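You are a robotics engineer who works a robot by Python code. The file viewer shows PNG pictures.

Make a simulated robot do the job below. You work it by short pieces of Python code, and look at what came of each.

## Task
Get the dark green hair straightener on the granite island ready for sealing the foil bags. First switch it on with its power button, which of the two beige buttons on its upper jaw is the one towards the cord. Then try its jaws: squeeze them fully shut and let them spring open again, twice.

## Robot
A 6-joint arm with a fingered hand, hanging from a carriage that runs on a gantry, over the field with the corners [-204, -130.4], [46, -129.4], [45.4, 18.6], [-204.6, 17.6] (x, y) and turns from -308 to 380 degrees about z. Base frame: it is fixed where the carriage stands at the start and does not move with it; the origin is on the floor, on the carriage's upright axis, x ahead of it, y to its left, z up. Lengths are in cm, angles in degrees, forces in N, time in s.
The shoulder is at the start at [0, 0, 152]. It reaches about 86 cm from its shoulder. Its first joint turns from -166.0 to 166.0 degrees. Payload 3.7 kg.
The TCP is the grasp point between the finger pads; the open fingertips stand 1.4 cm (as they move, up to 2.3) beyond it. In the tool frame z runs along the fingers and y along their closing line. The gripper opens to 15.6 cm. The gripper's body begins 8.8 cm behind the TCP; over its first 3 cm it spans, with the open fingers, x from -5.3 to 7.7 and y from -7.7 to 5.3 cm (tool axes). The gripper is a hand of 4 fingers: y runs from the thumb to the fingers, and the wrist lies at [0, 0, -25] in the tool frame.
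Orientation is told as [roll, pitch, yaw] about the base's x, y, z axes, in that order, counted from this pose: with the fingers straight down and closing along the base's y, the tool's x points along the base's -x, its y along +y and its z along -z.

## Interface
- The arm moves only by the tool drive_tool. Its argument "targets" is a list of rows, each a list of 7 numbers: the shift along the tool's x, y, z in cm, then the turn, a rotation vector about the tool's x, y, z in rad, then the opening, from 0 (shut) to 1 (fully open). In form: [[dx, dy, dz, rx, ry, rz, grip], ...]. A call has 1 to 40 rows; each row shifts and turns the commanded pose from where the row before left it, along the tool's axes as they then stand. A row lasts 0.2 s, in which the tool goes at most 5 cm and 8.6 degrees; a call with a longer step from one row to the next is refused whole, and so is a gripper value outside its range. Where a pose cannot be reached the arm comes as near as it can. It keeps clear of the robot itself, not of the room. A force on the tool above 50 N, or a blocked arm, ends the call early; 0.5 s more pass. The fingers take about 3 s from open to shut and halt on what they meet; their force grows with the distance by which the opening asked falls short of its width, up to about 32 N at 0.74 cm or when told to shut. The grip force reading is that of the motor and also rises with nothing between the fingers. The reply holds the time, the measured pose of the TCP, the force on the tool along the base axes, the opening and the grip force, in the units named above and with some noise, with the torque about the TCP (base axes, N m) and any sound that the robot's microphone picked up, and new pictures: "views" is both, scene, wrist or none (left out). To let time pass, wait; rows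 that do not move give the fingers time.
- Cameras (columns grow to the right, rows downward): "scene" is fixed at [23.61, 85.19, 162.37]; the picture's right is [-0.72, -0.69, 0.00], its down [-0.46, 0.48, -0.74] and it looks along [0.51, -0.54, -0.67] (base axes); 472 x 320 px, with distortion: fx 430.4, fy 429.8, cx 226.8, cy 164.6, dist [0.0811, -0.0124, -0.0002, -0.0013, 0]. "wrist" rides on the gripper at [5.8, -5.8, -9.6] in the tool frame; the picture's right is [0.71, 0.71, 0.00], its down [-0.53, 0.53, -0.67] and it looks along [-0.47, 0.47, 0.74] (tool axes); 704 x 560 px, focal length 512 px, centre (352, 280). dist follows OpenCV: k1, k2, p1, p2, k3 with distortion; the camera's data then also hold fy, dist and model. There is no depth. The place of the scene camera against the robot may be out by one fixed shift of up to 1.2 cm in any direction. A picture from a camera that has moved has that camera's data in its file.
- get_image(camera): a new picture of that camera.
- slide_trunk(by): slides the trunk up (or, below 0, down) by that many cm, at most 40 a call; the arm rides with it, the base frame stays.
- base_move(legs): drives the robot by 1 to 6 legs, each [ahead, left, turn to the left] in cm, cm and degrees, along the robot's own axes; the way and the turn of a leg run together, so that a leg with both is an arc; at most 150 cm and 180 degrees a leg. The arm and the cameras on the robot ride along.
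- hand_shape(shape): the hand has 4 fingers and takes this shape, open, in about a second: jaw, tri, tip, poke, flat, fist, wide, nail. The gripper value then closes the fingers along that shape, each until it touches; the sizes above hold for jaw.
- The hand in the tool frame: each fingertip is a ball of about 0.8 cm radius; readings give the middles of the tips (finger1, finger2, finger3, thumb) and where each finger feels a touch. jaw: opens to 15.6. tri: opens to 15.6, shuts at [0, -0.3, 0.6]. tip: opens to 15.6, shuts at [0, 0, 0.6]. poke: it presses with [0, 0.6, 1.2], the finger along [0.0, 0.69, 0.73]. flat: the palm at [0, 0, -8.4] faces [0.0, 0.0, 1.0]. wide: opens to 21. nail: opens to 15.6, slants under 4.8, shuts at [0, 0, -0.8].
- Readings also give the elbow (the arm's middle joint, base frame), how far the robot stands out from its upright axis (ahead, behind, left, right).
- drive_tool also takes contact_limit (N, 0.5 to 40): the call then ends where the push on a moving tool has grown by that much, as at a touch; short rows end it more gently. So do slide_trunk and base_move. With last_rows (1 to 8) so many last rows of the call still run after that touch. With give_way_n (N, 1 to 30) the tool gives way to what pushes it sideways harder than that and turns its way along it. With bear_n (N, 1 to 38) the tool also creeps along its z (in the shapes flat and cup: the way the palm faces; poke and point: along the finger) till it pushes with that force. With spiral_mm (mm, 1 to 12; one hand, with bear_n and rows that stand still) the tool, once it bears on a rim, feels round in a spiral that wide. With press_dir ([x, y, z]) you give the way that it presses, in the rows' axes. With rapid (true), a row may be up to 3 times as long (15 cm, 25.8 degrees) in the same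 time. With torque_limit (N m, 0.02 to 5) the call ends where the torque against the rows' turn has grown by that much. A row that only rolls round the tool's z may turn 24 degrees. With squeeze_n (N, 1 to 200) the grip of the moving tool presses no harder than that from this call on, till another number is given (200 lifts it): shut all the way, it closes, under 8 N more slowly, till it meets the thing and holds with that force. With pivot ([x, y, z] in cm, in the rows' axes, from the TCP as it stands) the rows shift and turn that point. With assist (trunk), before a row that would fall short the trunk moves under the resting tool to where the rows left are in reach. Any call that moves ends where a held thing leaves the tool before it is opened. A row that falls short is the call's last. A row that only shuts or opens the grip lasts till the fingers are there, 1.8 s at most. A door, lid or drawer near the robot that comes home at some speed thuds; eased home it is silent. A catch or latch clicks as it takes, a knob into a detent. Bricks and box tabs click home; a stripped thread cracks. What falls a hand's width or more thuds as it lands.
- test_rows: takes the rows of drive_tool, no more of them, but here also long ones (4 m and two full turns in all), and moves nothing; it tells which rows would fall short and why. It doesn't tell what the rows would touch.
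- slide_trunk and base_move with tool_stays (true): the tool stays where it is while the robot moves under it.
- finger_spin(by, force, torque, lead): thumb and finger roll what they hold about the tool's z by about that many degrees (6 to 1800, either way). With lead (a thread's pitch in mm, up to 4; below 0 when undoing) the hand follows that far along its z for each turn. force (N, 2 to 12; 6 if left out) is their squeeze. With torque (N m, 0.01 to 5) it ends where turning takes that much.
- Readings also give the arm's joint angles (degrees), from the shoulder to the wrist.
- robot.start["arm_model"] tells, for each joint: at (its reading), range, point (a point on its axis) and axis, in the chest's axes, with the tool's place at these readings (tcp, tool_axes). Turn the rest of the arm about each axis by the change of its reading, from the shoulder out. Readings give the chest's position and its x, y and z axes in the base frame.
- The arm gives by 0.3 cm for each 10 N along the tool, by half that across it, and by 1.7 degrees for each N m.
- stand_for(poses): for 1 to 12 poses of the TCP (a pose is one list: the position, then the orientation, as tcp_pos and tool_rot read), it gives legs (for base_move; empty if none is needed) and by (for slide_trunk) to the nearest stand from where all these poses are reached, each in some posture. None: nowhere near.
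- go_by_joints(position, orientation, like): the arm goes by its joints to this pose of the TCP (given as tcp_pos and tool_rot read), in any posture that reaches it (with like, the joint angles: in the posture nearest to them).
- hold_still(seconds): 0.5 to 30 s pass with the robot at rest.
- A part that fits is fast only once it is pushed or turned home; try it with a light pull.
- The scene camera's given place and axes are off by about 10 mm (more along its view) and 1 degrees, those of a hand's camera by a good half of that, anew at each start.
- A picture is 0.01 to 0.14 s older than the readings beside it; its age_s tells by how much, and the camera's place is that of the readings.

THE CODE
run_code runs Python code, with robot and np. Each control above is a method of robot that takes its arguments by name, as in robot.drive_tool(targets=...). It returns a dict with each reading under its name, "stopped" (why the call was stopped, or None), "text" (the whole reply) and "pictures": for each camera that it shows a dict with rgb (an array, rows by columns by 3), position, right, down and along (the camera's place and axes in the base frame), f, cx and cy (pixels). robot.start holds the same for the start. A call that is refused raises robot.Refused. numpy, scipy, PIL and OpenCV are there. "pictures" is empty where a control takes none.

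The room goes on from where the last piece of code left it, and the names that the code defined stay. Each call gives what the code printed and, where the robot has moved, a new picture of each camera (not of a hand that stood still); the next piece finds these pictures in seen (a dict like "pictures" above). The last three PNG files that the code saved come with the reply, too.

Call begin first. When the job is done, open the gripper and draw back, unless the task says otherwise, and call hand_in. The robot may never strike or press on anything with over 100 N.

Request:
begin()

```text
The code runs in /workdir/runs/start0.
time: 0.0
tcp_pos: [36.14, 25.77, 106.67]
tool_rot: [0.1, -0.1, 0.0]
contact_force: [0.5, -0.3, 0.4]
moment: [0.02, 0.01, -0.01]
opening: 15.56
grasp_force: 0.0
shape: jaw
fingertips: [[8.59, 0.04, 0.58], [-0.06, 8.61, 0.61], [-8.61, 0.01, 0.56], [-0.03, -8.56, 0.6]]
joint angles: [-35.6, 27.6, 0.0, 87.6, 0.0, -115.2, -54.4]
elbow: [15.33, 10.97, 123.89]
trunk travel left (down, up): [-58.7, 9.2]
robot x, y, heading: [-0.32, 0.14, 0.1]
stands out: [45.6, 9.4, 35.3, 9.4]
chest position: [0.03, -0.02, 152.03]
chest axes: [[1.0, 0.0, 0.0], [0.0, 1.0, 0.0], [0.0, 0.0, 1.0]]
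at 0 s; pictures: scene, wrist
```

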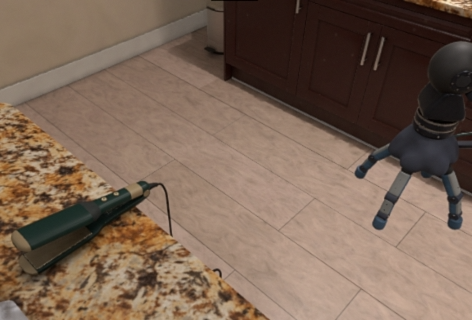

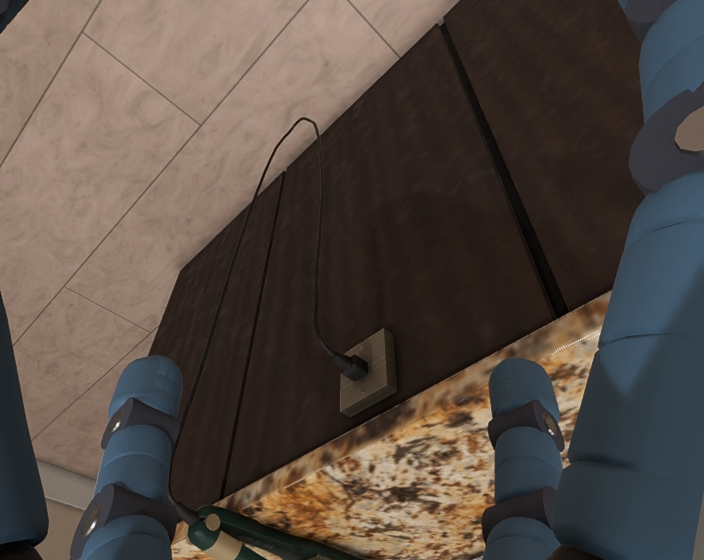

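```python
import numpy as np, cv2
from PIL import Image
s=robot.start
print(s.keys())
for k,v in s.items():
    if k!='pictures' and k!='text': print(k,v)
for c,p in s['pictures'].items():
    print(c,{k:(v if k!='rgb' else v.shape) for k,v in p.items()})
im=s['pictures']['scene']['rgb']
Image.fromarray(im[150:320,0:240]).resize((1440,1020),Image.LANCZOS).save('a.png')
```

```text
dict_keys(['stopped', 'text', 'time', 'tcp_pos', 'tool_rot', 'contact_force', 'moment', 'opening', 'grasp_force', 'shape', 'fingertips', 'joint angles', 'elbow', 'trunk travel left (down, up)', 'robot x, y, heading', 'stands out', 'chest position', 'chest axes', 'pictures', 'arm_model'])
stopped None
time 0.0
tcp_pos [36.14, 25.77, 106.67]
tool_rot [0.1, -0.1, 0.0]
contact_force [0.5, -0.3, 0.4]
moment [0.02, 0.01, -0.01]
opening 15.56
grasp_force 0.0
shape jaw
fingertips [[8.59, 0.04, 0.58], [-0.06, 8.61, 0.61], [-8.61, 0.01, 0.56], [-0.03, -8.56, 0.6]]
joint angles [-35.6, 27.6, 0.0, 87.6, 0.0, -115.2, -54.4]
elbow [15.33, 10.97, 123.89]
trunk travel left (down, up) [-58.7, 9.2]
robot x, y, heading [-0.32, 0.14, 0.1]
stands out [45.6, 9.4, 35.3, 9.4]
chest position [0.03, -0.02, 152.03]
chest axes [[1.0, 0.0, 0.0], [0.0, 1.0, 0.0], [0.0, 0.0, 1.0]]
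arm_model {'at': [-35.61, 27.65, 0.0, 87.6, 0.01, -115.17, -54.41], 'range': [[-164.0, 164.0], [-66.0, 124.0], [0.0, 0.0], [2.0, 147.0], [-84.0, 84.0], [-115.0, 115.0], [-172.0, 172.0]], 'point': [[0.0, 0.0, 9.84], [0.0, 0.0, 0.0], [3.84, 2.75, -9.02], [15.33, 10.98, -28.43], [30.7, 21.99, -23.4], [36.08, 25.84, -20.28], [36.09, 25.84, -27.28]], 'axis': [[0.0, 0.0, -1.0], [0.5822, -0.813, 0.0], [0.0, 0.0, 0.0], [0.5822, -0.813, 0.0], [0.3468, 0.2484, -0.9044], [0.5821, -0.8131, -0.0001], [0.0012, 0.0009, -1.0]], 'slides': [False, False, False, False, False, False, False], 'tcp': [36.11, 25.86, -45.31], 'tool_axes': [[-1.0, -0.0001, -0.0012], [-0.0001, 1.0, 0.0009], [0.0012, 0.0009, -1.0]]}
scene {'position': array([ 23.61,  85.19, 162.37]), 'right': array([-0.7246, -0.6891,  0.    ]), 'down': array([-0.4604,  0.4841, -0.7441]), 'along': array([ 0.5128, -0.5392, -0.668 ]), 'f': 430.4, 'cx': 226.8, 'cy': 164.6, 'fy': 429.8, 'dist': array([ 0.0811, -0.0124, -0.0002, -0.0013,  0.    ]), 'model': 'radial', 'age_s': 0.114, 'rgb': (320, 472, 3)}
wrist {'position': array([ 30.32,  20.09, 116.17]), 'right': array([-7.072e-01,  7.070e-01, -5.000e-04]), 'down': array([0.5245, 0.5252, 0.6701]), 'along': array([ 0.474 ,  0.4737, -0.7422]), 'f': 512.5, 'cx': 352.0, 'cy': 280.0, 'age_s': 0.037, 'rgb': (560, 704, 3)}
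at 0 s; pictures: a.png
```

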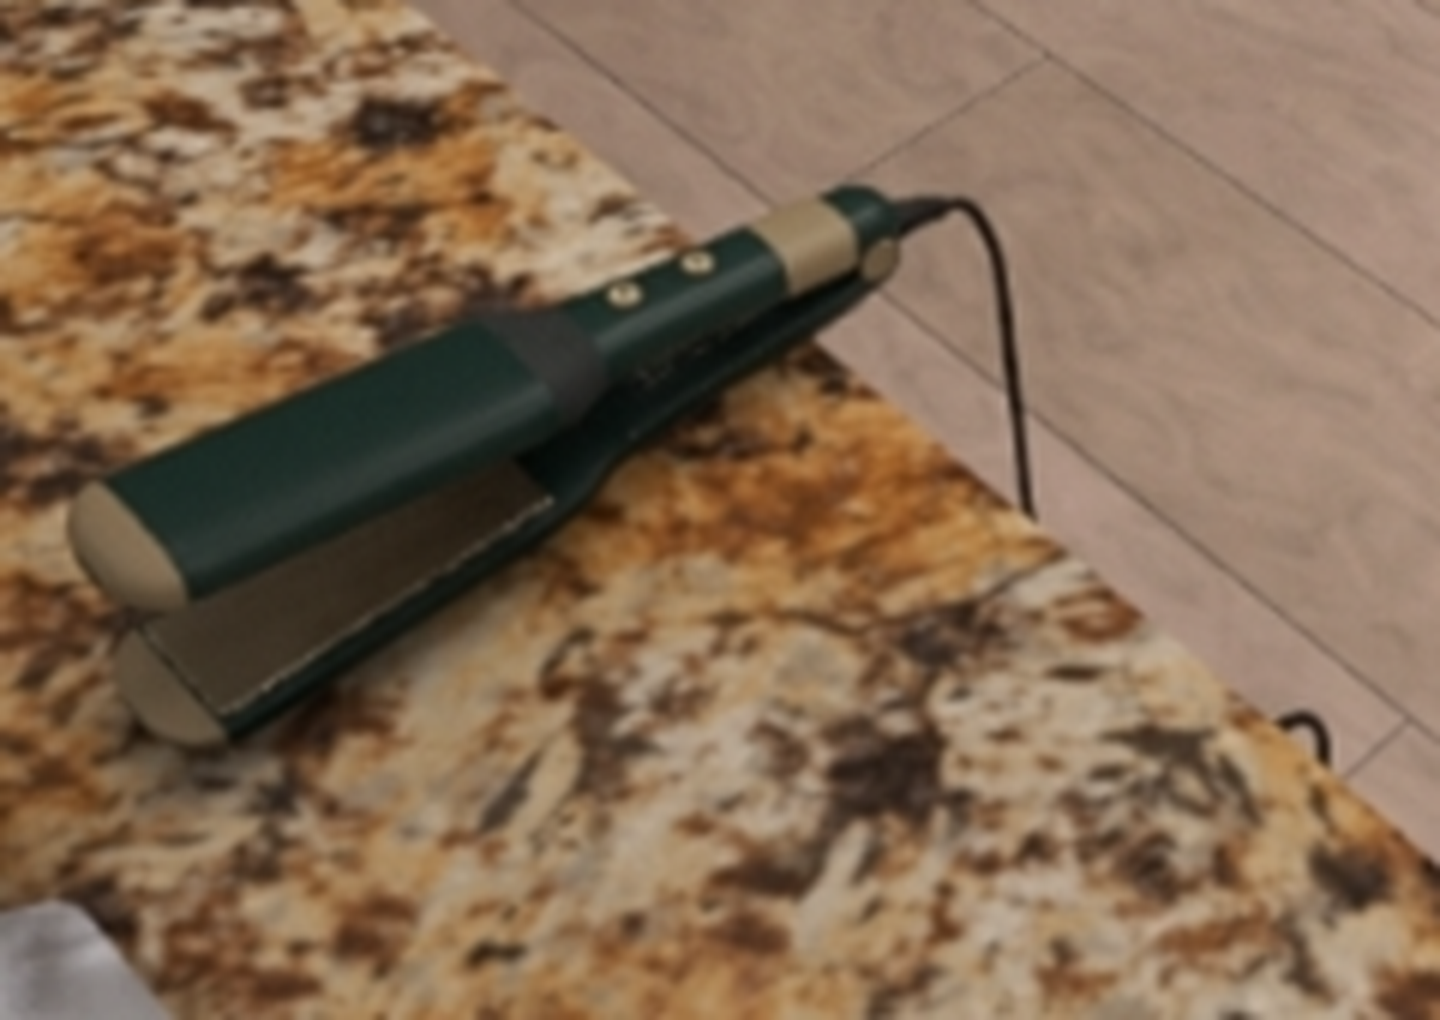

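```python
from scipy.spatial.transform import Rotation as Rot
def ray(p,u,v):
    if 'dist' in p:
        K=np.array([[p['f'],0,p['cx']],[0,p.get('fy',p['f']),p['cy']],[0,0,1]])
        x,y=cv2.undistortPoints(np.array([[[u,v]]],float),K,np.array(p['dist']))[0,0]
    else:
        x,y=(u-p['cx'])/p['f'],(v-p['cy'])/p['f']
    d=p['along']+x*p['right']+y*p['down']
    return np.array(p['position']),d/np.linalg.norm(d)
def proj(p,X):
    d=np.array(X)-p['position']
    c=np.array([d@p['right'],d@p['down'],d@p['along']])
    K=np.array([[p['f'],0,p['cx']],[0,p.get('fy',p['f']),p['cy']],[0,0,1]])
    uv,_=cv2.projectPoints(c[None],np.zeros(3),np.zeros(3),K,np.array(p.get('dist',np.zeros(5)),float))
    return uv[0,0]
def tri(obs):
    A=np.zeros((3,3));b=np.zeros(3);rs=[]
    for p,u,v in obs:
        o,d=ray(p,u,v);M=np.eye(3)-np.outer(d,d);A+=M;b+=M@o;rs.append((o,M))
    X=np.linalg.solve(A,b)
    return X,[round(float(np.linalg.norm(M@(X-o))),2) for o,M in rs]
def onz(p,u,v,z):
    o,d=ray(p,u,v);return o+d*(z-o[2])/d[2]
S0=s['pictures']['scene'];W0=s['pictures']['wrist']
print(tri([(S0,146,193),(W0,212,522)]))
for z in (85,88,90,92,95):
    print(z,[onz(S0,*uv,z).round(1) for uv in [(70,150),(136,206),(236,290),(28,274),(146,193)]],[onz(W0,*uv,z).round(1) for uv in [(240,515),(598,331)]])
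R0=np.diag([-1.,1,-1])
def Rof(rpy): return Rot.from_euler('xyz',rpy,degrees=True).as_matrix()@R0
```

```text
(array([82.24142484, 49.34880402, 92.98220019]), [0.99, 0.99])
85 [array([118.6,  48.2,  85. ]), array([88.6, 48.8, 85. ]), array([55.5, 49. , 85. ]), array([89.4, 75.5, 85. ]), array([90.3, 44.4, 85. ])] [array([92.6, 60.2, 85. ]), array([38.9, 60. , 85. ])]
88 [array([114.9,  49.6,  88. ]), array([86.1, 50.2, 88. ]), array([54.2, 50.4, 88. ]), array([86.8, 75.8, 88. ]), array([87.7, 45.9, 88. ])] [array([86.6, 56.4, 88. ]), array([38.1, 56.2, 88. ])]
90 [array([112.4,  50.6,  90. ]), array([84.4, 51.1, 90. ]), array([53.4, 51.3, 90. ]), array([85.1, 76.1, 90. ]), array([86., 47., 90.])] [array([82.6, 53.8, 90. ]), array([37.6, 53.6, 90. ])]
92 [array([110. ,  51.6,  92. ]), array([82.7, 52.1, 92. ]), array([52.6, 52.3, 92. ]), array([83.4, 76.3, 92. ]), array([84.3, 48. , 92. ])] [array([78.6, 51.2, 92. ]), array([37., 51., 92.])]
95 [array([106.3,  53. ,  95. ]), array([80.2, 53.5, 95. ]), array([51.4, 53.7, 95. ]), array([80.9, 76.7, 95. ]), array([81.7, 49.6, 95. ])] [array([72.6, 47.4, 95. ]), array([36.2, 47.2, 95. ])]
at 0 s; pictures: none, as the robot has not moved
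```

```python
last=s
def show(r):
    global last
    last=r
    print({k:r.get(k) for k in ['time','stopped','tcp_pos','tool_rot','contact_force','moment','opening','grasp_force','joint angles']})
    extra=[l for l in r['text'].split('\n') if any(w in l.lower() for w in ['sound','click','touch','heard','beep','short','mean'])]
    if extra: print(extra)
    return r
r=show(robot.slide_trunk(by=7))
r=show(robot.base_move(legs=[[40,15,0]]))
print(r['text'])
```

```text
{'time': 1.4, 'stopped': None, 'tcp_pos': [36.12, 25.84, 113.67], 'tool_rot': [0.0, -0.1, 0.0], 'contact_force': [-0.1, 0.6, 0.2], 'moment': [-0.02, 0.01, -0.03], 'opening': 15.56, 'grasp_force': 0.1, 'joint angles': [-35.6, 27.6, 0.0, 87.6, 0.0, -115.2, -54.4]}
{'time': 3.9, 'stopped': None, 'tcp_pos': [76.58, 41.18, 113.63], 'tool_rot': [0.1, -0.2, 0.2], 'contact_force': [-0.1, -0.3, 0.2], 'moment': [-0.03, 0.03, 0.0], 'opening': 15.56, 'grasp_force': 0.1, 'joint angles': [-35.6, 27.7, 0.0, 87.6, 0.0, -115.2, -54.5]}
time: 3.9
tcp_pos: [76.58, 41.18, 113.63]
tool_rot: [0.1, -0.2, 0.2]
contact_force: [-0.1, -0.3, 0.2]
moment: [-0.03, 0.03, 0.0]
opening: 15.56
grasp_force: 0.1
shape: jaw
fingertips: [[8.59, 0.04, 0.58], [-0.06, 8.61, 0.61], [-8.61, 0.01, 0.56], [-0.03, -8.56, 0.6]]
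joint angles: [-35.6, 27.7, 0.0, 87.6, 0.0, -115.2, -54.5]
elbow: [55.87, 26.32, 130.75]
trunk travel left (down, up): [-65.6, 2.3]
robot x, y, heading: [40.55, 15.16, 0.3]
stands out: [45.7, 9.4, 35.4, 9.4]
chest position: [40.5, 15.2, 158.92]
chest axes: [[1.0, 0.003, 0.0006], [-0.003, 1.0, 0.0002], [-0.0006, -0.0002, 1.0]]
at 4 s; pictures: scene, wrist
```

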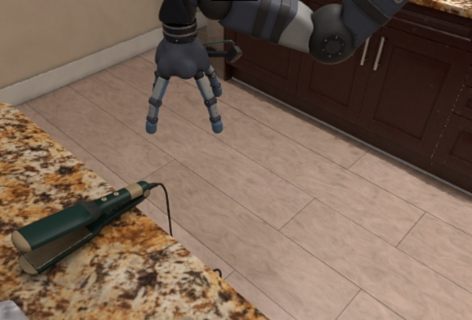

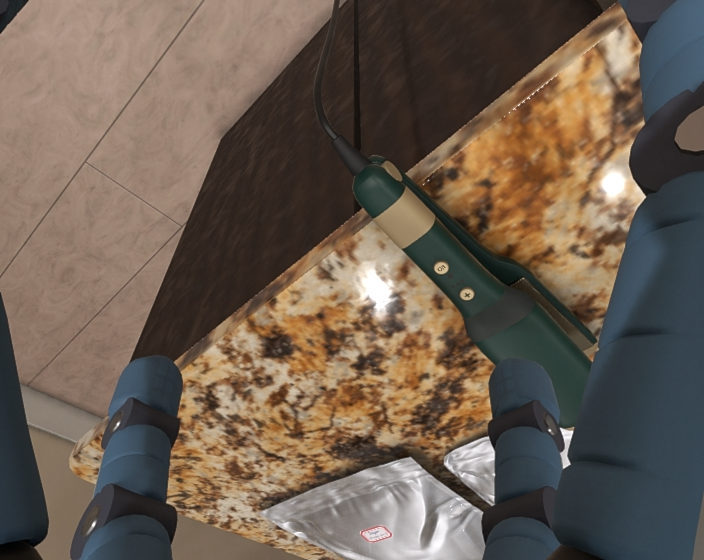

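```python
W1=seen['wrist'];S1=seen['scene']
def crop(p,u,v,w,h,name,k=4):
    im=Image.fromarray(p['rgb']).crop((int(u-w/2),int(v-h/2),int(u-w/2)+w,int(v-h/2)+h))
    im.resize((w*k,h*k),Image.BICUBIC).save(name)
    print(name,'origin',int(u-w/2),int(v-h/2),'scale',k)
def rows_to(pos,R=None,grip=1.0,step=4.0,astep=7.5,frm=None):
    if frm is None: p0=np.array(last['tcp_pos']);Ra=Rof(last['tool_rot'])
    else: p0,Ra=frm
    if R is None: R=Ra
    pos=np.array(pos,float)
    rv=Rot.from_matrix(Ra.T@R).as_rotvec()
    n=int(max(1,np.ceil(np.linalg.norm(pos-p0)/step),np.ceil(np.degrees(np.linalg.norm(rv))/astep)))
    rows=[];Rc=Ra.copy()
    for i in range(n):
        d=Rc.T@((pos-p0)/n)
        rows.append([*map(float,d),*map(float,rv/n),grip])
        Rc=Rc@Rot.from_rotvec(rv/n).as_matrix()
    return rows
def go(pos,R=None,grip=1.0,step=4.0,astep=7.5,**kw):
    return show(robot.drive_tool(targets=rows_to(pos,R,grip,step,astep),**kw))
print(tri([(W1,441,268),(S1,116,193.5)]),tri([(W1,467,294),(S1,104,199)]))
crop(W1,470,280,280,280,'a.png')
r=go([76,52,112],Rof([0,0,0]),views='wrist')
W2=r['pictures']['wrist']
```

```text
(array([82.78682226, 55.38420349, 97.72259633]), [0.72, 0.72]) (array([82.81669755, 58.16875387, 98.15100806]), [0.74, 0.74])
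a.png origin 330 140 scale 4
{'time': 5.1, 'stopped': None, 'tcp_pos': [75.96, 51.94, 112.29], 'tool_rot': [0.1, -0.2, 0.2], 'contact_force': [-0.1, 0.4, 0.5], 'moment': [-0.02, 0.0, 0.02], 'opening': 15.56, 'grasp_force': 0.1, 'joint angles': [-45.7, 39.8, 0.0, 62.4, -0.3, -102.1, -44.0]}
at 5 s; pictures: scene, wrist, a.png
```

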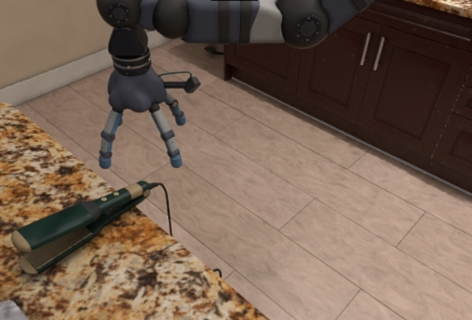

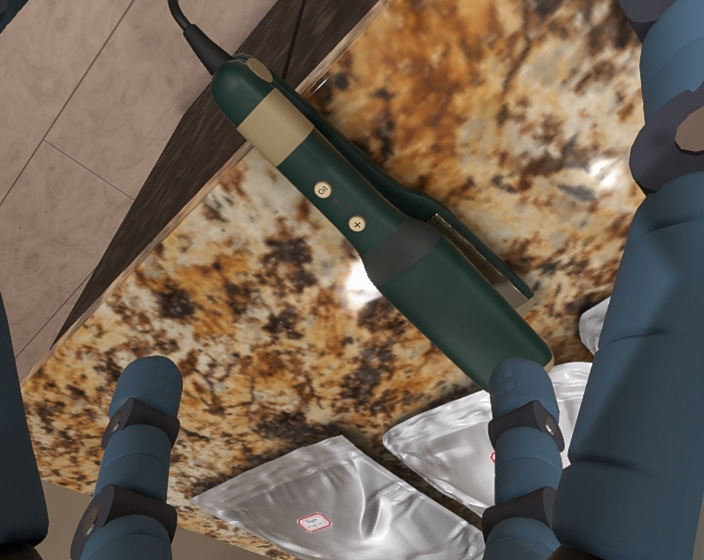

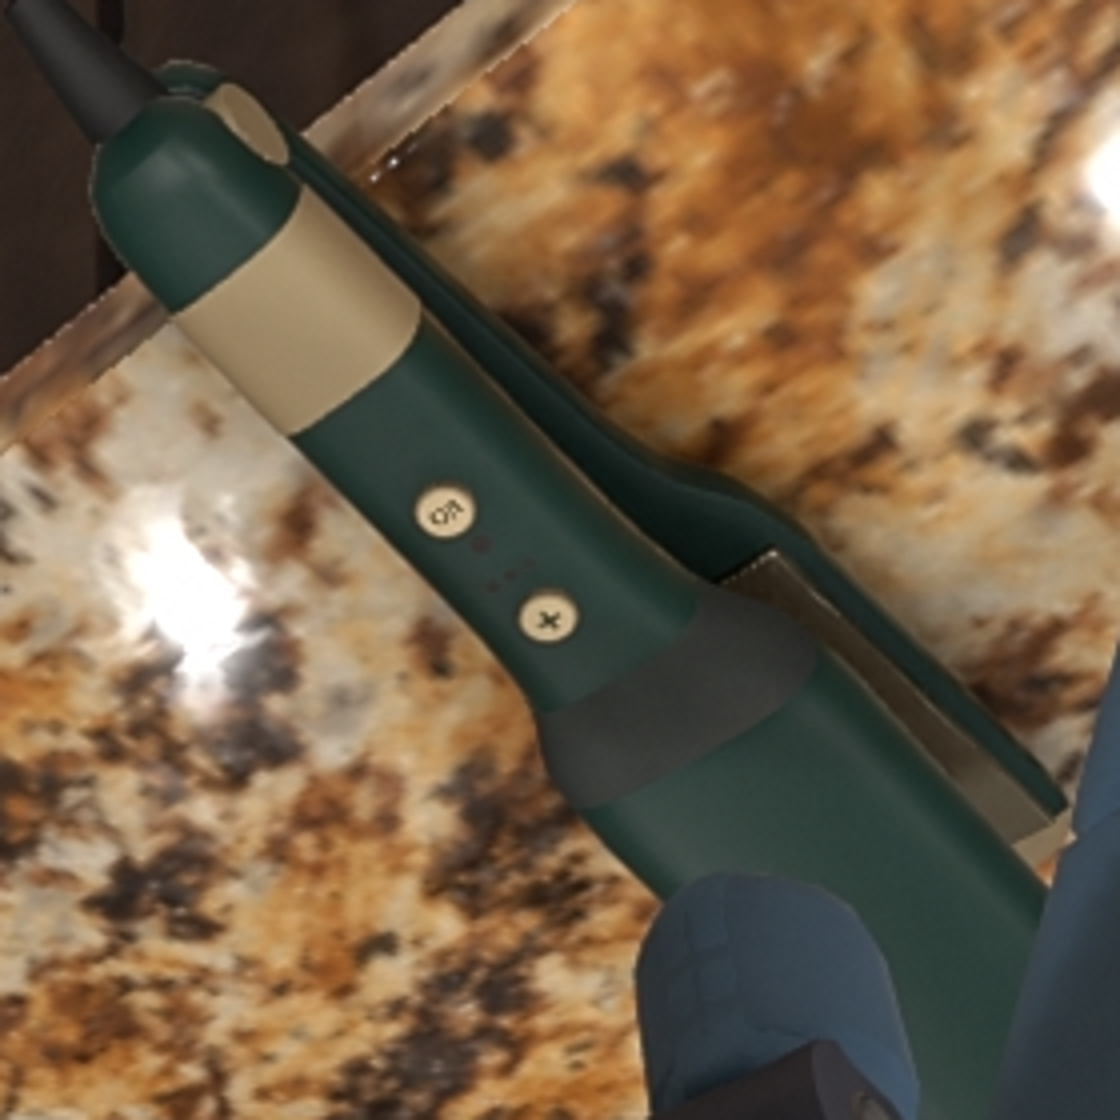

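```python
Ws=[W1,W2];Ts=[]
def posed(r): 
    p=r['pictures']['wrist'];p['tcp']=np.array(r['tcp_pos']);p['R']=Rof(r['tool_rot']);return p
W1['tcp']=np.array([76.58,41.18,113.63]);W1['R']=Rof([0.1,-0.2,0.2])
W2=posed(r)
r=go([73,60,109],Rof([0,0,-45]),views='wrist');W3=posed(r)
Image.fromarray(W3['rgb']).save('a.png')
r=go([82,50,109],Rof([0,0,45]),views='wrist');W4=posed(r)
Image.fromarray(W4['rgb']).save('b.png')
```

```text
{'time': 7.2, 'stopped': None, 'tcp_pos': [72.94, 60.0, 108.8], 'tool_rot': [-0.2, 0.0, -45.2], 'contact_force': [-1.2, 1.2, 0.1], 'moment': [-0.05, -0.03, -0.03], 'opening': 15.56, 'grasp_force': 0.1, 'joint angles': [-53.9, 59.9, 0.0, 12.8, 0.0, -72.9, 9.2]}
{'time': 10.2, 'stopped': None, 'tcp_pos': [82.15, 49.93, 108.84], 'tool_rot': [0.3, 0.3, 44.8], 'contact_force': [-0.1, -0.5, -0.1], 'moment': [0.03, -0.02, -0.02], 'opening': 15.56, 'grasp_force': 0.1, 'joint angles': [-38.9, 49.9, 0.0, 34.6, -4.7, -84.8, -91.2]}
at 10 s; pictures: scene, wrist, a.png, b.png
```

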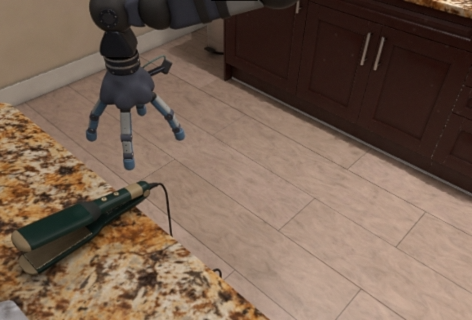

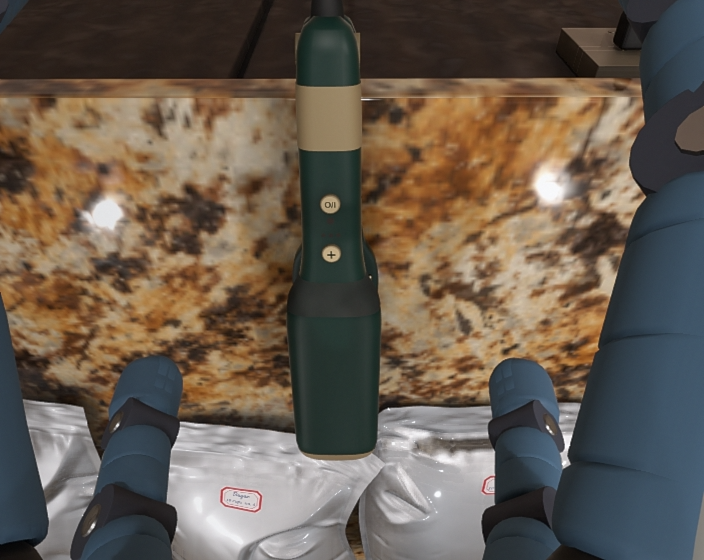

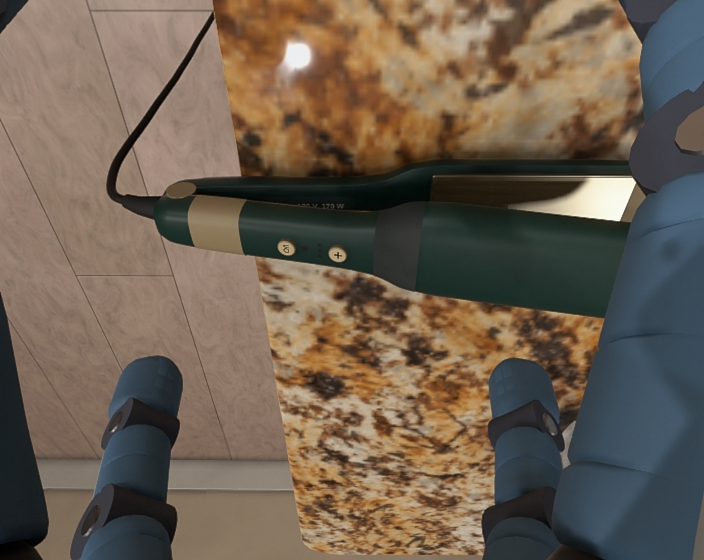

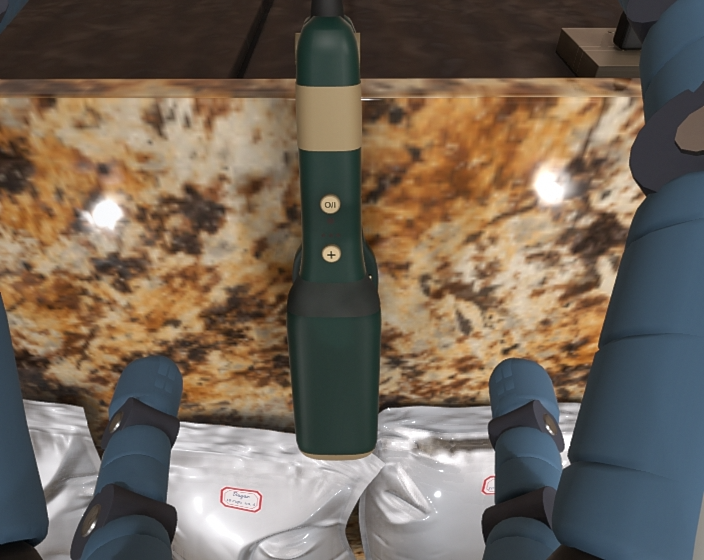

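```python
def blob(p,u,v,rad=14):
    im=p['rgb'].astype(float)
    u0,v0=int(u-rad),int(v-rad)
    sub=im[v0:v0+2*rad+1,u0:u0+2*rad+1]
    m=(sub[...,0]>110).astype(np.uint8)
    cs,_=cv2.findContours(m,cv2.RETR_EXTERNAL,cv2.CHAIN_APPROX_NONE)
    c=max(cs,key=cv2.contourArea);M=cv2.moments(cv2.convexHull(c))
    return u0+M['m10']/M['m00'],v0+M['m01']/M['m00'],2*np.sqrt(M['m00']/np.pi)
Ws=[W1,W2,W3,W4]
pw=[blob(p,*uv) for p,uv in zip(Ws,[(441,268),(322,190),(286,247),(330,204)])]
pl=[blob(p,*uv) for p,uv in zip(Ws,[(467,294),(357,224),(338,254),(331,254)])]
print(np.round(pw,1),np.round(pl,1))
print(tri([(p,b[0],b[1]) for p,b in zip(Ws,pw)]))
print(tri([(p,b[0],b[1]) for p,b in zip(Ws,pl)]))
print('plate corner',tri([(W1,523.5,277.5),(W2,437,213.5),(W3,433,176)]))
print('hinge cap',tri([(W1,391.5,171),(W2,260,70),(W3,180,190)]))
# feature matches on granite
sift=cv2.SIFT_create(4000)
def feats(p): return sift.detectAndCompute(cv2.cvtColor(p['rgb'],cv2.COLOR_RGB2GRAY),None)
F=[feats(p) for p in Ws]
bf=cv2.BFMatcher()
matches={}
for i in range(4):
    for j in range(i+1,4):
        ms=[m for m,n in bf.knnMatch(F[i][1],F[j][1],k=2) if m.distance<0.7*n.distance]
        L=[]
        for m in ms:
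            a=F[i][0][m.queryIdx].pt;b=F[j][0][m.trainIdx].pt
            if np.hypot(a[0]-b[0],a[1]-b[1])<3: continue
            X,e=tri([(Ws[i],*a),(Ws[j],*b)])
            if e[0]<0.8 and 88<X[2]<96 and X[1]<72: L.append((a,b,X,e[0]))
        matches[i,j]=L
        if L: print(i,j,len(L),np.median([l[2][2] for l in L]),np.median([l[3] for l in L]))
```

```text
[[440.9 267.4  12.8]
 [322.1 189.5  15.7]
 [285.8 247.7  14.5]
 [329.9 203.7  18.1]] [[466.6 294.   12. ]
 [356.6 223.4  14.8]
 [336.9 254.4  14.9]
 [331.  253.3  16.9]]
(array([82.80232906, 56.31137692, 95.8458582 ]), [0.09, 0.07, 0.43, 0.42])
(array([82.82140251, 59.17915675, 96.4017974 ]), [0.08, 0.09, 0.41, 0.41])
plate corner (array([80.2407838 , 64.56405438, 92.22264043]), [0.16, 0.16, 0.25])
hinge cap (array([81.16514881, 49.75731339, 92.3375678 ]), [0.24, 0.18, 0.33])
0 1 335 89.69892044908771 0.02
0 2 27 90.18827553403291 0.21
0 3 209 89.30899417205788 0.16
1 2 158 90.3907355660507 0.18
1 3 180 89.96254774270486 0.18
2 3 18 90.26442354573899 0.41
at 10 s; pictures: none, as the robot has not moved
```

```python
from scipy.optimize import least_squares
def corr(p,x):
    q=dict(p);R=p['R'];dR=R@Rot.from_rotvec(x[3:6]).as_matrix()@R.T
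    q['position']=p['position']+R@x[:3]
    for k in ('right','down','along'): q[k]=dR@p[k]
    return q
def rays(p,uv):
    uv=np.array(uv,float);d=p['along'][None]+((uv[:,0]-p['cx'])/p['f'])[:,None]*p['right']+((uv[:,1]-p['cy'])/p['f'])[:,None]*p['down']
    return d
def onzs(p,uv,z):
    d=rays(p,uv);return p['position']+d*((z-p['position'][2])/d[:,2])[:,None]
def res(x):
    Q=[]
    for i,p in enumerate(Ws):
        q=corr(p,x);e=x[7+6*i:13+6*i]
        dR=Rot.from_rotvec(e[3:]).as_matrix()
        q['position']=q['position']+e[:3]
        for k in ('right','down','along'): q[k]=dR@q[k]
        Q.append(q)
    out=[]
    for (i,j),L in matches.items():
        if not L: continue
        a=onzs(Q[i],[l[0] for l in L],x[6]);b=onzs(Q[j],[l[1] for l in L],x[6])
        out.append(((a-b)[:,:2]/0.08).ravel()/np.sqrt(max(1,len(L)/30)))
    for B in (pw,pl):
        X,_=tri([(q,b[0],b[1]) for q,b in zip(Q,B)])
        for q,b in zip(Q,B): out.append((proj(q,X)-np.array(b[:2]))/0.5)
    out.append(x[:3]/0.4);out.append(x[3:6]/0.008)
    e=x[7:].reshape(-1,6);out.append((e[:,:3]/0.05).ravel());out.append((e[:,3:]/0.0015).ravel())
    res.Q=Q
    return np.concatenate(out)
x0=np.zeros(7+24);x0[6]=90
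sol=least_squares(res,x0,loss='soft_l1');cal=sol.x[:6]
print(sol.x[:7].round(4),np.degrees(cal[3:]),np.median(np.abs(sol.fun)));print(sol.x[7:].reshape(-1,6).round(3))
res(sol.x);Q=res.Q
PW=tri([(p,b[0],b[1]) for p,b in zip(Q,pw)]);PL=tri([(p,b[0],b[1]) for p,b in zip(Q,pl)]);print(PW,PL)
print('plate corner',tri([(Q[0],523.5,277.5),(Q[1],437,213.5),(Q[2],433,176)]))
print('hinge cap',tri([(Q[0],391.5,171),(Q[1],260,70),(Q[2],180,190)]))
zt=sol.x[6]
print('edge',onz(Q[3],100,97,zt),onz(Q[3],500,97,zt),onz(Q[2],240,150,zt))
for t in ([0,8.6,0.6],[-8.6,0,0.6]):
    print(proj(W4,W4['tcp']+W4['R']@t),proj(corr(W4,cal),W4['tcp']+W4['R']@t))
```

```text
[ 3.24200e-01  4.39100e-01  1.69000e-02 -2.10000e-03 -6.60000e-03
 -5.50000e-03  9.07222e+01] [-0.11893316 -0.37654828 -0.31322149] 0.05880005462292567
[[-0.012  0.021  0.037  0.001  0.     0.   ]
 [ 0.117 -0.035 -0.044 -0.002  0.     0.   ]
 [-0.012  0.015  0.046  0.    -0.001 -0.   ]
 [-0.026 -0.005 -0.038 -0.     0.    -0.001]]
(array([82.48323702, 56.69327779, 96.21584388]), [0.0, 0.01, 0.01, 0.0]) (array([82.47320645, 59.53074737, 96.77765995]), [0.0, 0.01, 0.01, 0.01])
plate corner (array([80.01591719, 64.92110467, 92.67814743]), [0.01, 0.01, 0.01])
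hinge cap (array([81.07410536, 50.30151983, 92.67621577]), [0.06, 0.05, 0.04])
edge [95.17693054 53.41675194 90.72219223] [73.17538089 53.37829463 90.72219223] [79.50100008 53.67369646 90.72219223]
[529.14934935 394.06361914] [512.01458681 390.69858984]
[165.18923831 393.66421505] [147.03862661 388.14002169]
at 10 s; pictures: none, as the robot has not moved
```

```python
r=show(robot.base_move(legs=[[3,2,0]],tool_stays=True))
r=go([82.5,53,108],Rof([0,0,0]))
r=robot.hand_shape(shape='poke');print(r['text']);last=r
```

```text
{'time': 12.6, 'stopped': None, 'tcp_pos': [82.17, 49.88, 108.88], 'tool_rot': [0.5, 0.2, 44.8], 'contact_force': [-0.3, 0.8, 0.6], 'moment': [0.04, 0.0, 0.01], 'opening': 15.56, 'grasp_force': 0.0, 'joint angles': [-33.6, 45.1, 0.0, 44.4, -50.2, -89.5, -50.9]}
{'time': 14.3, 'stopped': None, 'tcp_pos': [82.45, 53.0, 107.98], 'tool_rot': [-0.3, -0.1, 0.0], 'contact_force': [0.3, -0.2, 0.6], 'moment': [0.01, 0.02, 0.0], 'opening': 15.56, 'grasp_force': 0.1, 'joint angles': [-43.1, 45.6, 0.0, 41.5, 3.6, -87.3, -50.3]}
time: 15.9
tcp_pos: [82.47, 53.03, 108.01]
tool_rot: [-0.2, -0.1, 0.1]
contact_force: [-0.5, 0.2, 0.0]
moment: [-0.03, 0.0, 0.01]
opening: 0.0
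grasp_force: 0.0
shape: poke
fingertips: [[2.06, 0.04, -3.09], [0.04, 2.22, -3.01], [-2.17, 0.0, -3.2], [0.03, 0.14, 0.62]]
joint angles: [-43.1, 45.6, 0.0, 41.4, 3.7, -87.2, -50.5]
elbow: [62.95, 35.02, 137.78]
trunk travel left (down, up): [-65.8, 2.1]
robot x, y, heading: [43.52, 17.32, 0.2]
stands out: [47.2, 9.4, 44.0, 9.4]
chest position: [43.4, 17.05, 159.13]
chest axes: [[1.0, 0.003, 0.0], [-0.003, 1.0, 0.0], [0.0, 0.0, 1.0]]
at 16 s; pictures: scene, wrist
```

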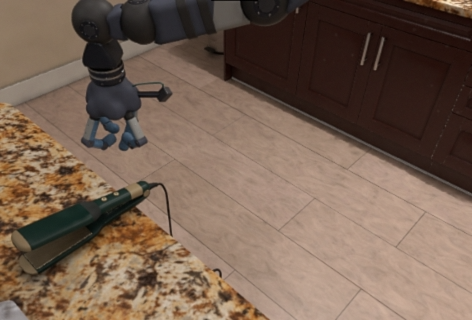

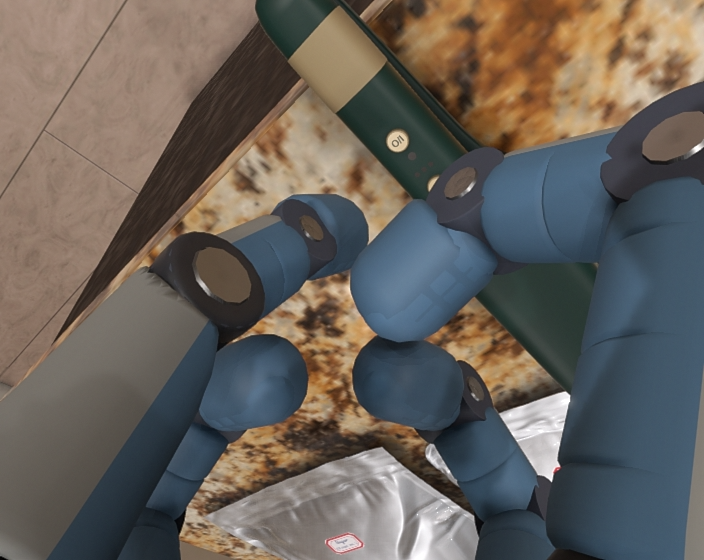

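```python
B=PW[0].copy()
th=np.radians(11.2)
nrm=np.array([0,-np.sin(th),np.cos(th)])
Rp=Rof([0,0,45])
tip=np.array([0.03,0.14,0.62])
def tcp_for(C,R=Rp): return np.array(C)-R@tip
r=go(tcp_for(B+nrm*(0.8+7)),Rp,grip=0.0)
r=go(tcp_for(B+nrm*(0.8+2.5)),Rp,grip=0.0,step=1.5,contact_limit=3,views='both')
print(r['fingertips'])
W5=posed(r);q=corr(W5,cal)
print(proj(q,B),proj(q,PL[0]),proj(q,W5['tcp']+W5['R']@tip))
crop(W5,352,220,260,260,'a.png')
crop(r['pictures']['scene'],110,180,200,160,'b.png',6)
```

```text
{'time': 17.3, 'stopped': None, 'tcp_pos': [82.41, 54.35, 105.51], 'tool_rot': [-0.1, -0.2, 30.1], 'contact_force': [-0.3, -0.6, -1.0], 'moment': [0.0, -0.03, 0.0], 'opening': 0.0, 'grasp_force': 0.0, 'joint angles': [-43.6, 57.0, 0.0, 11.7, 0.3, -68.6, -76.6]}
['out of reach, approached as far as the arm can: row 5 (row 5: the arm is stretched; short by 0.8 cm and 7.0 degrees)']
{'time': 18.0, 'stopped': None, 'tcp_pos': [82.4, 54.34, 105.62], 'tool_rot': [0.0, -0.3, 30.5], 'contact_force': [0.0, -0.3, 0.4], 'moment': [0.02, -0.01, 0.03], 'opening': 0.0, 'grasp_force': 0.1, 'joint angles': [-43.6, 54.9, 0.0, 16.0, 0.2, -70.8, -77.0]}
['out of reach, approached as far as the arm can: row 1 (row 1: the arm is stretched; short by 1.3 cm and 3.0 degrees)']
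[[2.29, 0.04, -3.24], [0.03, 2.26, -3.19], [-2.27, -0.03, -3.25], [0.06, -0.02, 0.67]]
[352.31935627 159.33690451] [368.44607167 222.58452938] [335.28320438 255.13464029]
a.png origin 222 90 scale 4
b.png origin 10 100 scale 6
at 18 s; pictures: scene, wrist, a.png, b.png
```

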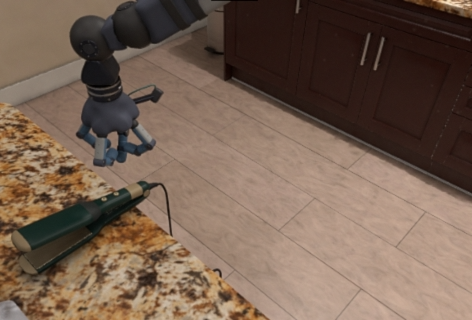

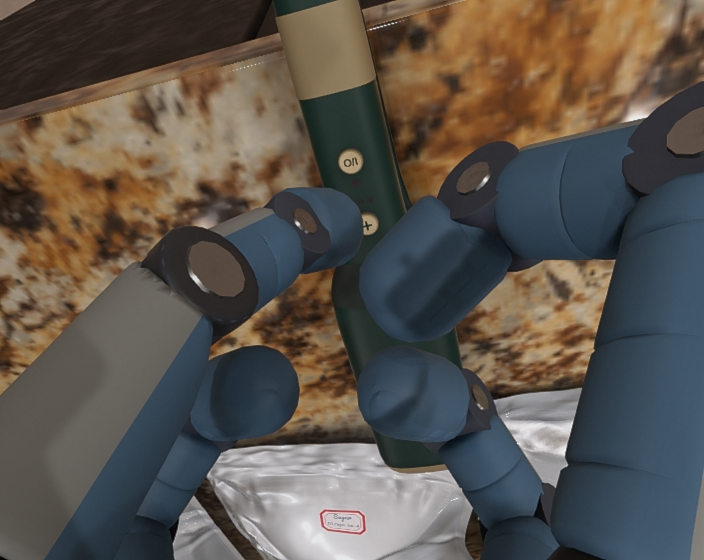

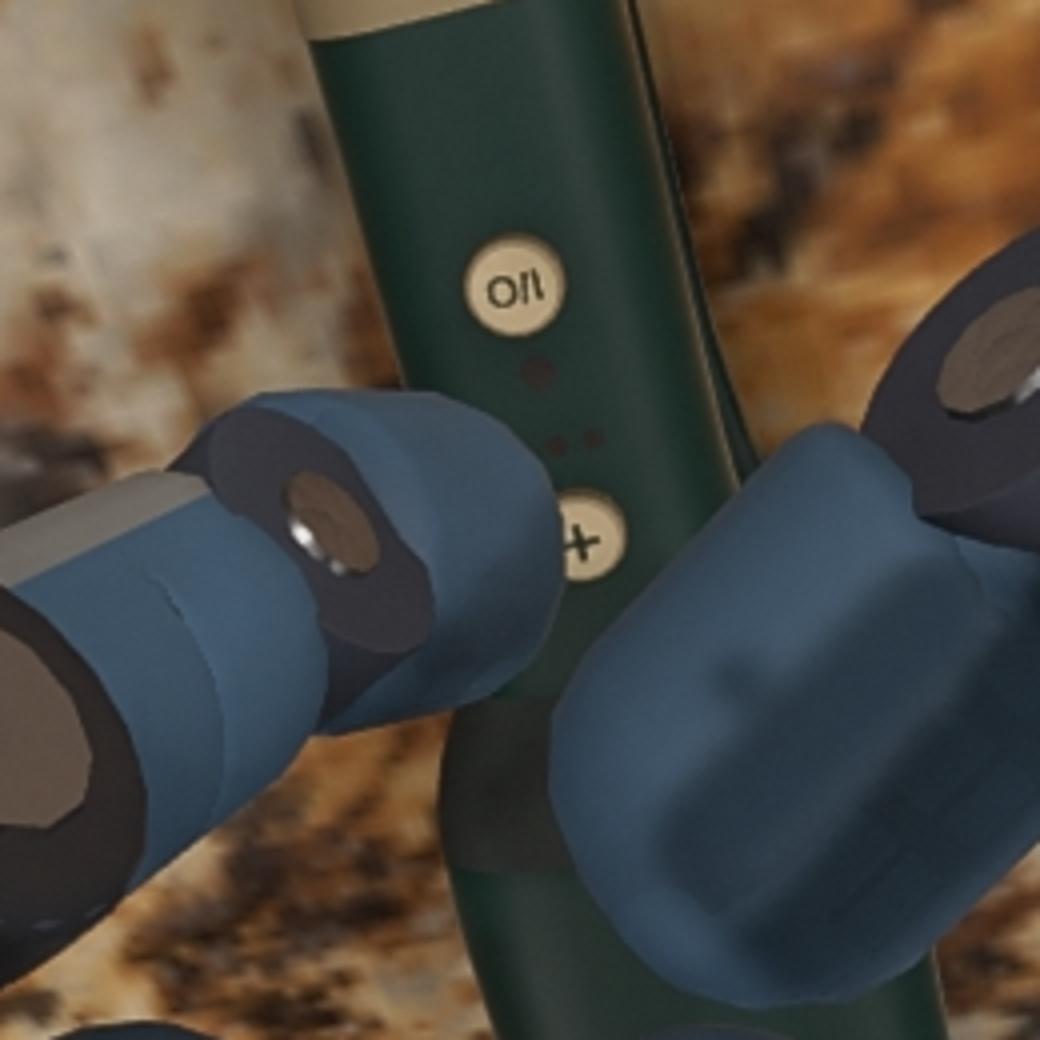

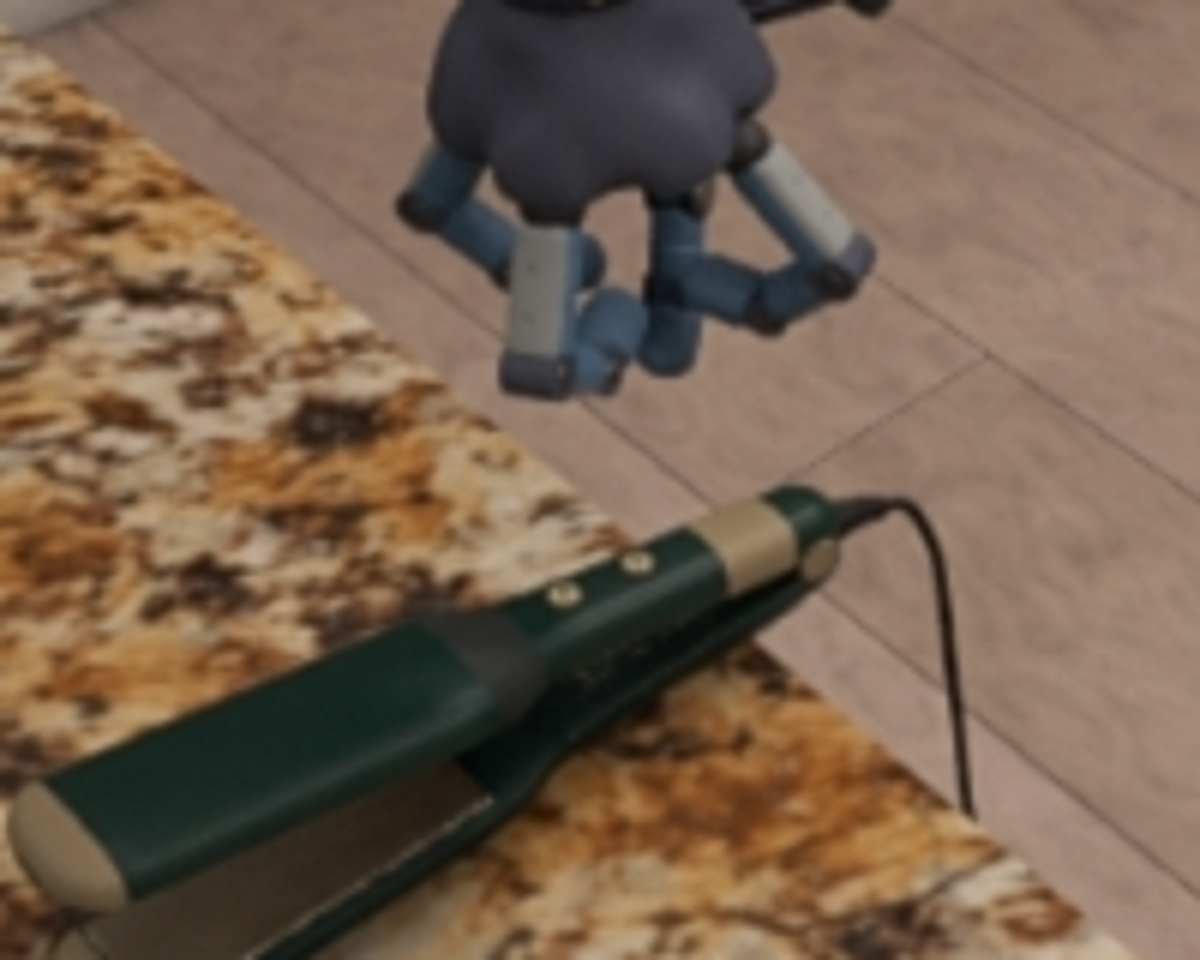

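```python
r=show(robot.slide_trunk(by=-17,tool_stays=True));print(r['elbow'],r['chest position'])
for P in ([82.5,56.6,95],[82.5,72,95]):
    t=robot.test_rows(targets=rows_to(P,Rp,0.0));print(t['text'])
```

```text
{'time': 21.1, 'stopped': None, 'tcp_pos': [82.41, 54.37, 105.62], 'tool_rot': [-0.1, -0.3, 30.5], 'contact_force': [-0.5, -0.1, -0.6], 'moment': [0.01, -0.03, 0.0], 'opening': 0.0, 'grasp_force': 0.0, 'joint angles': [-43.5, 49.6, 0.0, 64.6, -0.3, -114.1, -76.6]}
[63.54, 36.67, 122.77] [43.49, 17.2, 142.13]
every row is in reach
fingertips at the last pose, as now bent (base frame): [[80.8, 55.0, 98.0], [80.8, 58.2, 98.1], [84.1, 58.2, 98.0], [82.5, 56.6, 94.1]]
would fall short: row 3, 4, 5, 6 (row 3: the arm is stretched; short by 2.2 cm and 1.0 degrees; no clear posture reaches the last pose from here; with assist the robot looks for a place from which the rows are in reach)
fingertips at the last pose, as now bent (base frame): [[80.8, 70.4, 98.1], [80.8, 73.7, 98.1], [84.1, 73.7, 98.1], [82.4, 72.0, 94.2]]
at 21 s; pictures: scene, wrist
```

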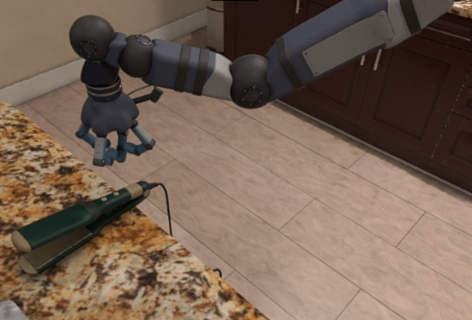

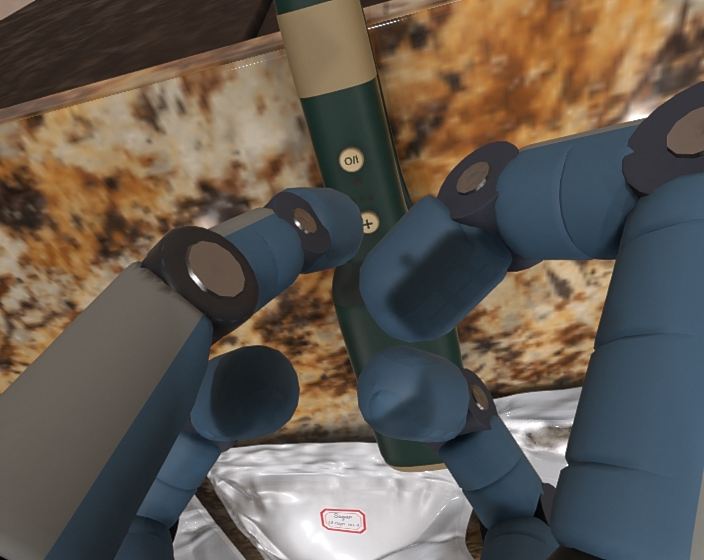

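```python
tip=np.array([0.05,0.0,0.66])
def tilt(ax,deg,R): return Rot.from_rotvec(np.radians(deg)*np.array(ax,float)).as_matrix()@R
def shot():
    robot.hold_still(seconds=0.5)
    r=robot.drive_tool(targets=[[0,0,0,0,0,0,0.0]],views='wrist');show(r);return posed(r)
r=go([82.3,54,104],tilt([1,0,0],22,Rp),grip=0.0);W6=shot()
r=go([82.0,54,104],tilt([0,1,0],-20,Rof([0,0,30])),grip=0.0);W7=shot()
for W,n in((W6,'a.png'),(W7,'b.png')):
    print(proj(corr(W,cal),B),proj(corr(W,cal),PL[0]));Image.fromarray(W['rgb']).save(n)
r=go([82.5,56.5,102],Rp,grip=0.0);W8=shot()
print(proj(corr(W8,cal),B),proj(corr(W8,cal),PL[0]))
```

```text
{'time': 22.5, 'stopped': None, 'tcp_pos': [82.22, 53.95, 103.86], 'tool_rot': [16.0, -15.2, 42.8], 'contact_force': [0.5, 0.4, 0.3], 'moment': [0.01, 0.01, 0.02], 'opening': 0.0, 'grasp_force': 0.1, 'joint angles': [-41.9, 40.4, 0.0, 78.5, 50.9, -111.2, -139.6]}
{'time': 23.2, 'stopped': None, 'tcp_pos': [82.25, 53.94, 103.86], 'tool_rot': [16.0, -15.3, 42.8], 'contact_force': [0.1, 0.0, -0.9], 'moment': [0.0, -0.05, 0.02], 'opening': 0.0, 'grasp_force': 0.1, 'joint angles': [-41.9, 40.5, 0.0, 78.4, 50.7, -111.2, -139.5]}
['mean force: [0.49, 0.22, 0.08]']
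{'time': 24.6, 'stopped': None, 'tcp_pos': [82.15, 54.04, 104.03], 'tool_rot': [-10.5, -17.5, 31.6], 'contact_force': [-0.1, 0.2, -0.1], 'moment': [-0.01, 0.01, -0.01], 'opening': 0.0, 'grasp_force': 0.1, 'joint angles': [-44.7, 39.5, 0.0, 80.8, -43.3, -110.9, -35.6]}
{'time': 25.4, 'stopped': None, 'tcp_pos': [82.13, 54.04, 104.0], 'tool_rot': [-10.3, -17.3, 31.5], 'contact_force': [-0.1, -0.5, -0.4], 'moment': [0.02, 0.03, 0.03], 'opening': 0.0, 'grasp_force': 0.0, 'joint angles': [-44.7, 39.5, 0.0, 80.7, -42.7, -110.9, -36.2]}
['mean force: [0.09, -0.32, 0.31]']
[330.39765654 110.45694609] [332.8367903  172.95187452]
[412.49480999 177.49860489] [421.32765983 244.18307866]
{'time': 26.7, 'stopped': None, 'tcp_pos': [82.44, 56.55, 102.01], 'tool_rot': [0.3, 0.3, 45.0], 'contact_force': [-0.5, -0.7, 0.0], 'moment': [0.01, -0.01, 0.01], 'opening': 0.0, 'grasp_force': 0.1, 'joint angles': [-45.2, 52.0, 0.0, 52.0, 0.7, -104.3, -90.5]}
{'time': 27.4, 'stopped': None, 'tcp_pos': [82.42, 56.51, 102.04], 'tool_rot': [0.2, 0.2, 45.0], 'contact_force': [0.3, 0.6, -0.5], 'moment': [-0.01, 0.02, -0.03], 'opening': 0.0, 'grasp_force': 0.0, 'joint angles': [-45.1, 51.7, 0.0, 52.6, 0.2, -104.5, -90.0]}
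['mean force: [-0.36, 0.18, -0.31]']
[330.0853212  156.73471784] [331.50196457 235.43059112]
at 27 s; pictures: scene, wrist, a.png, b.png
```

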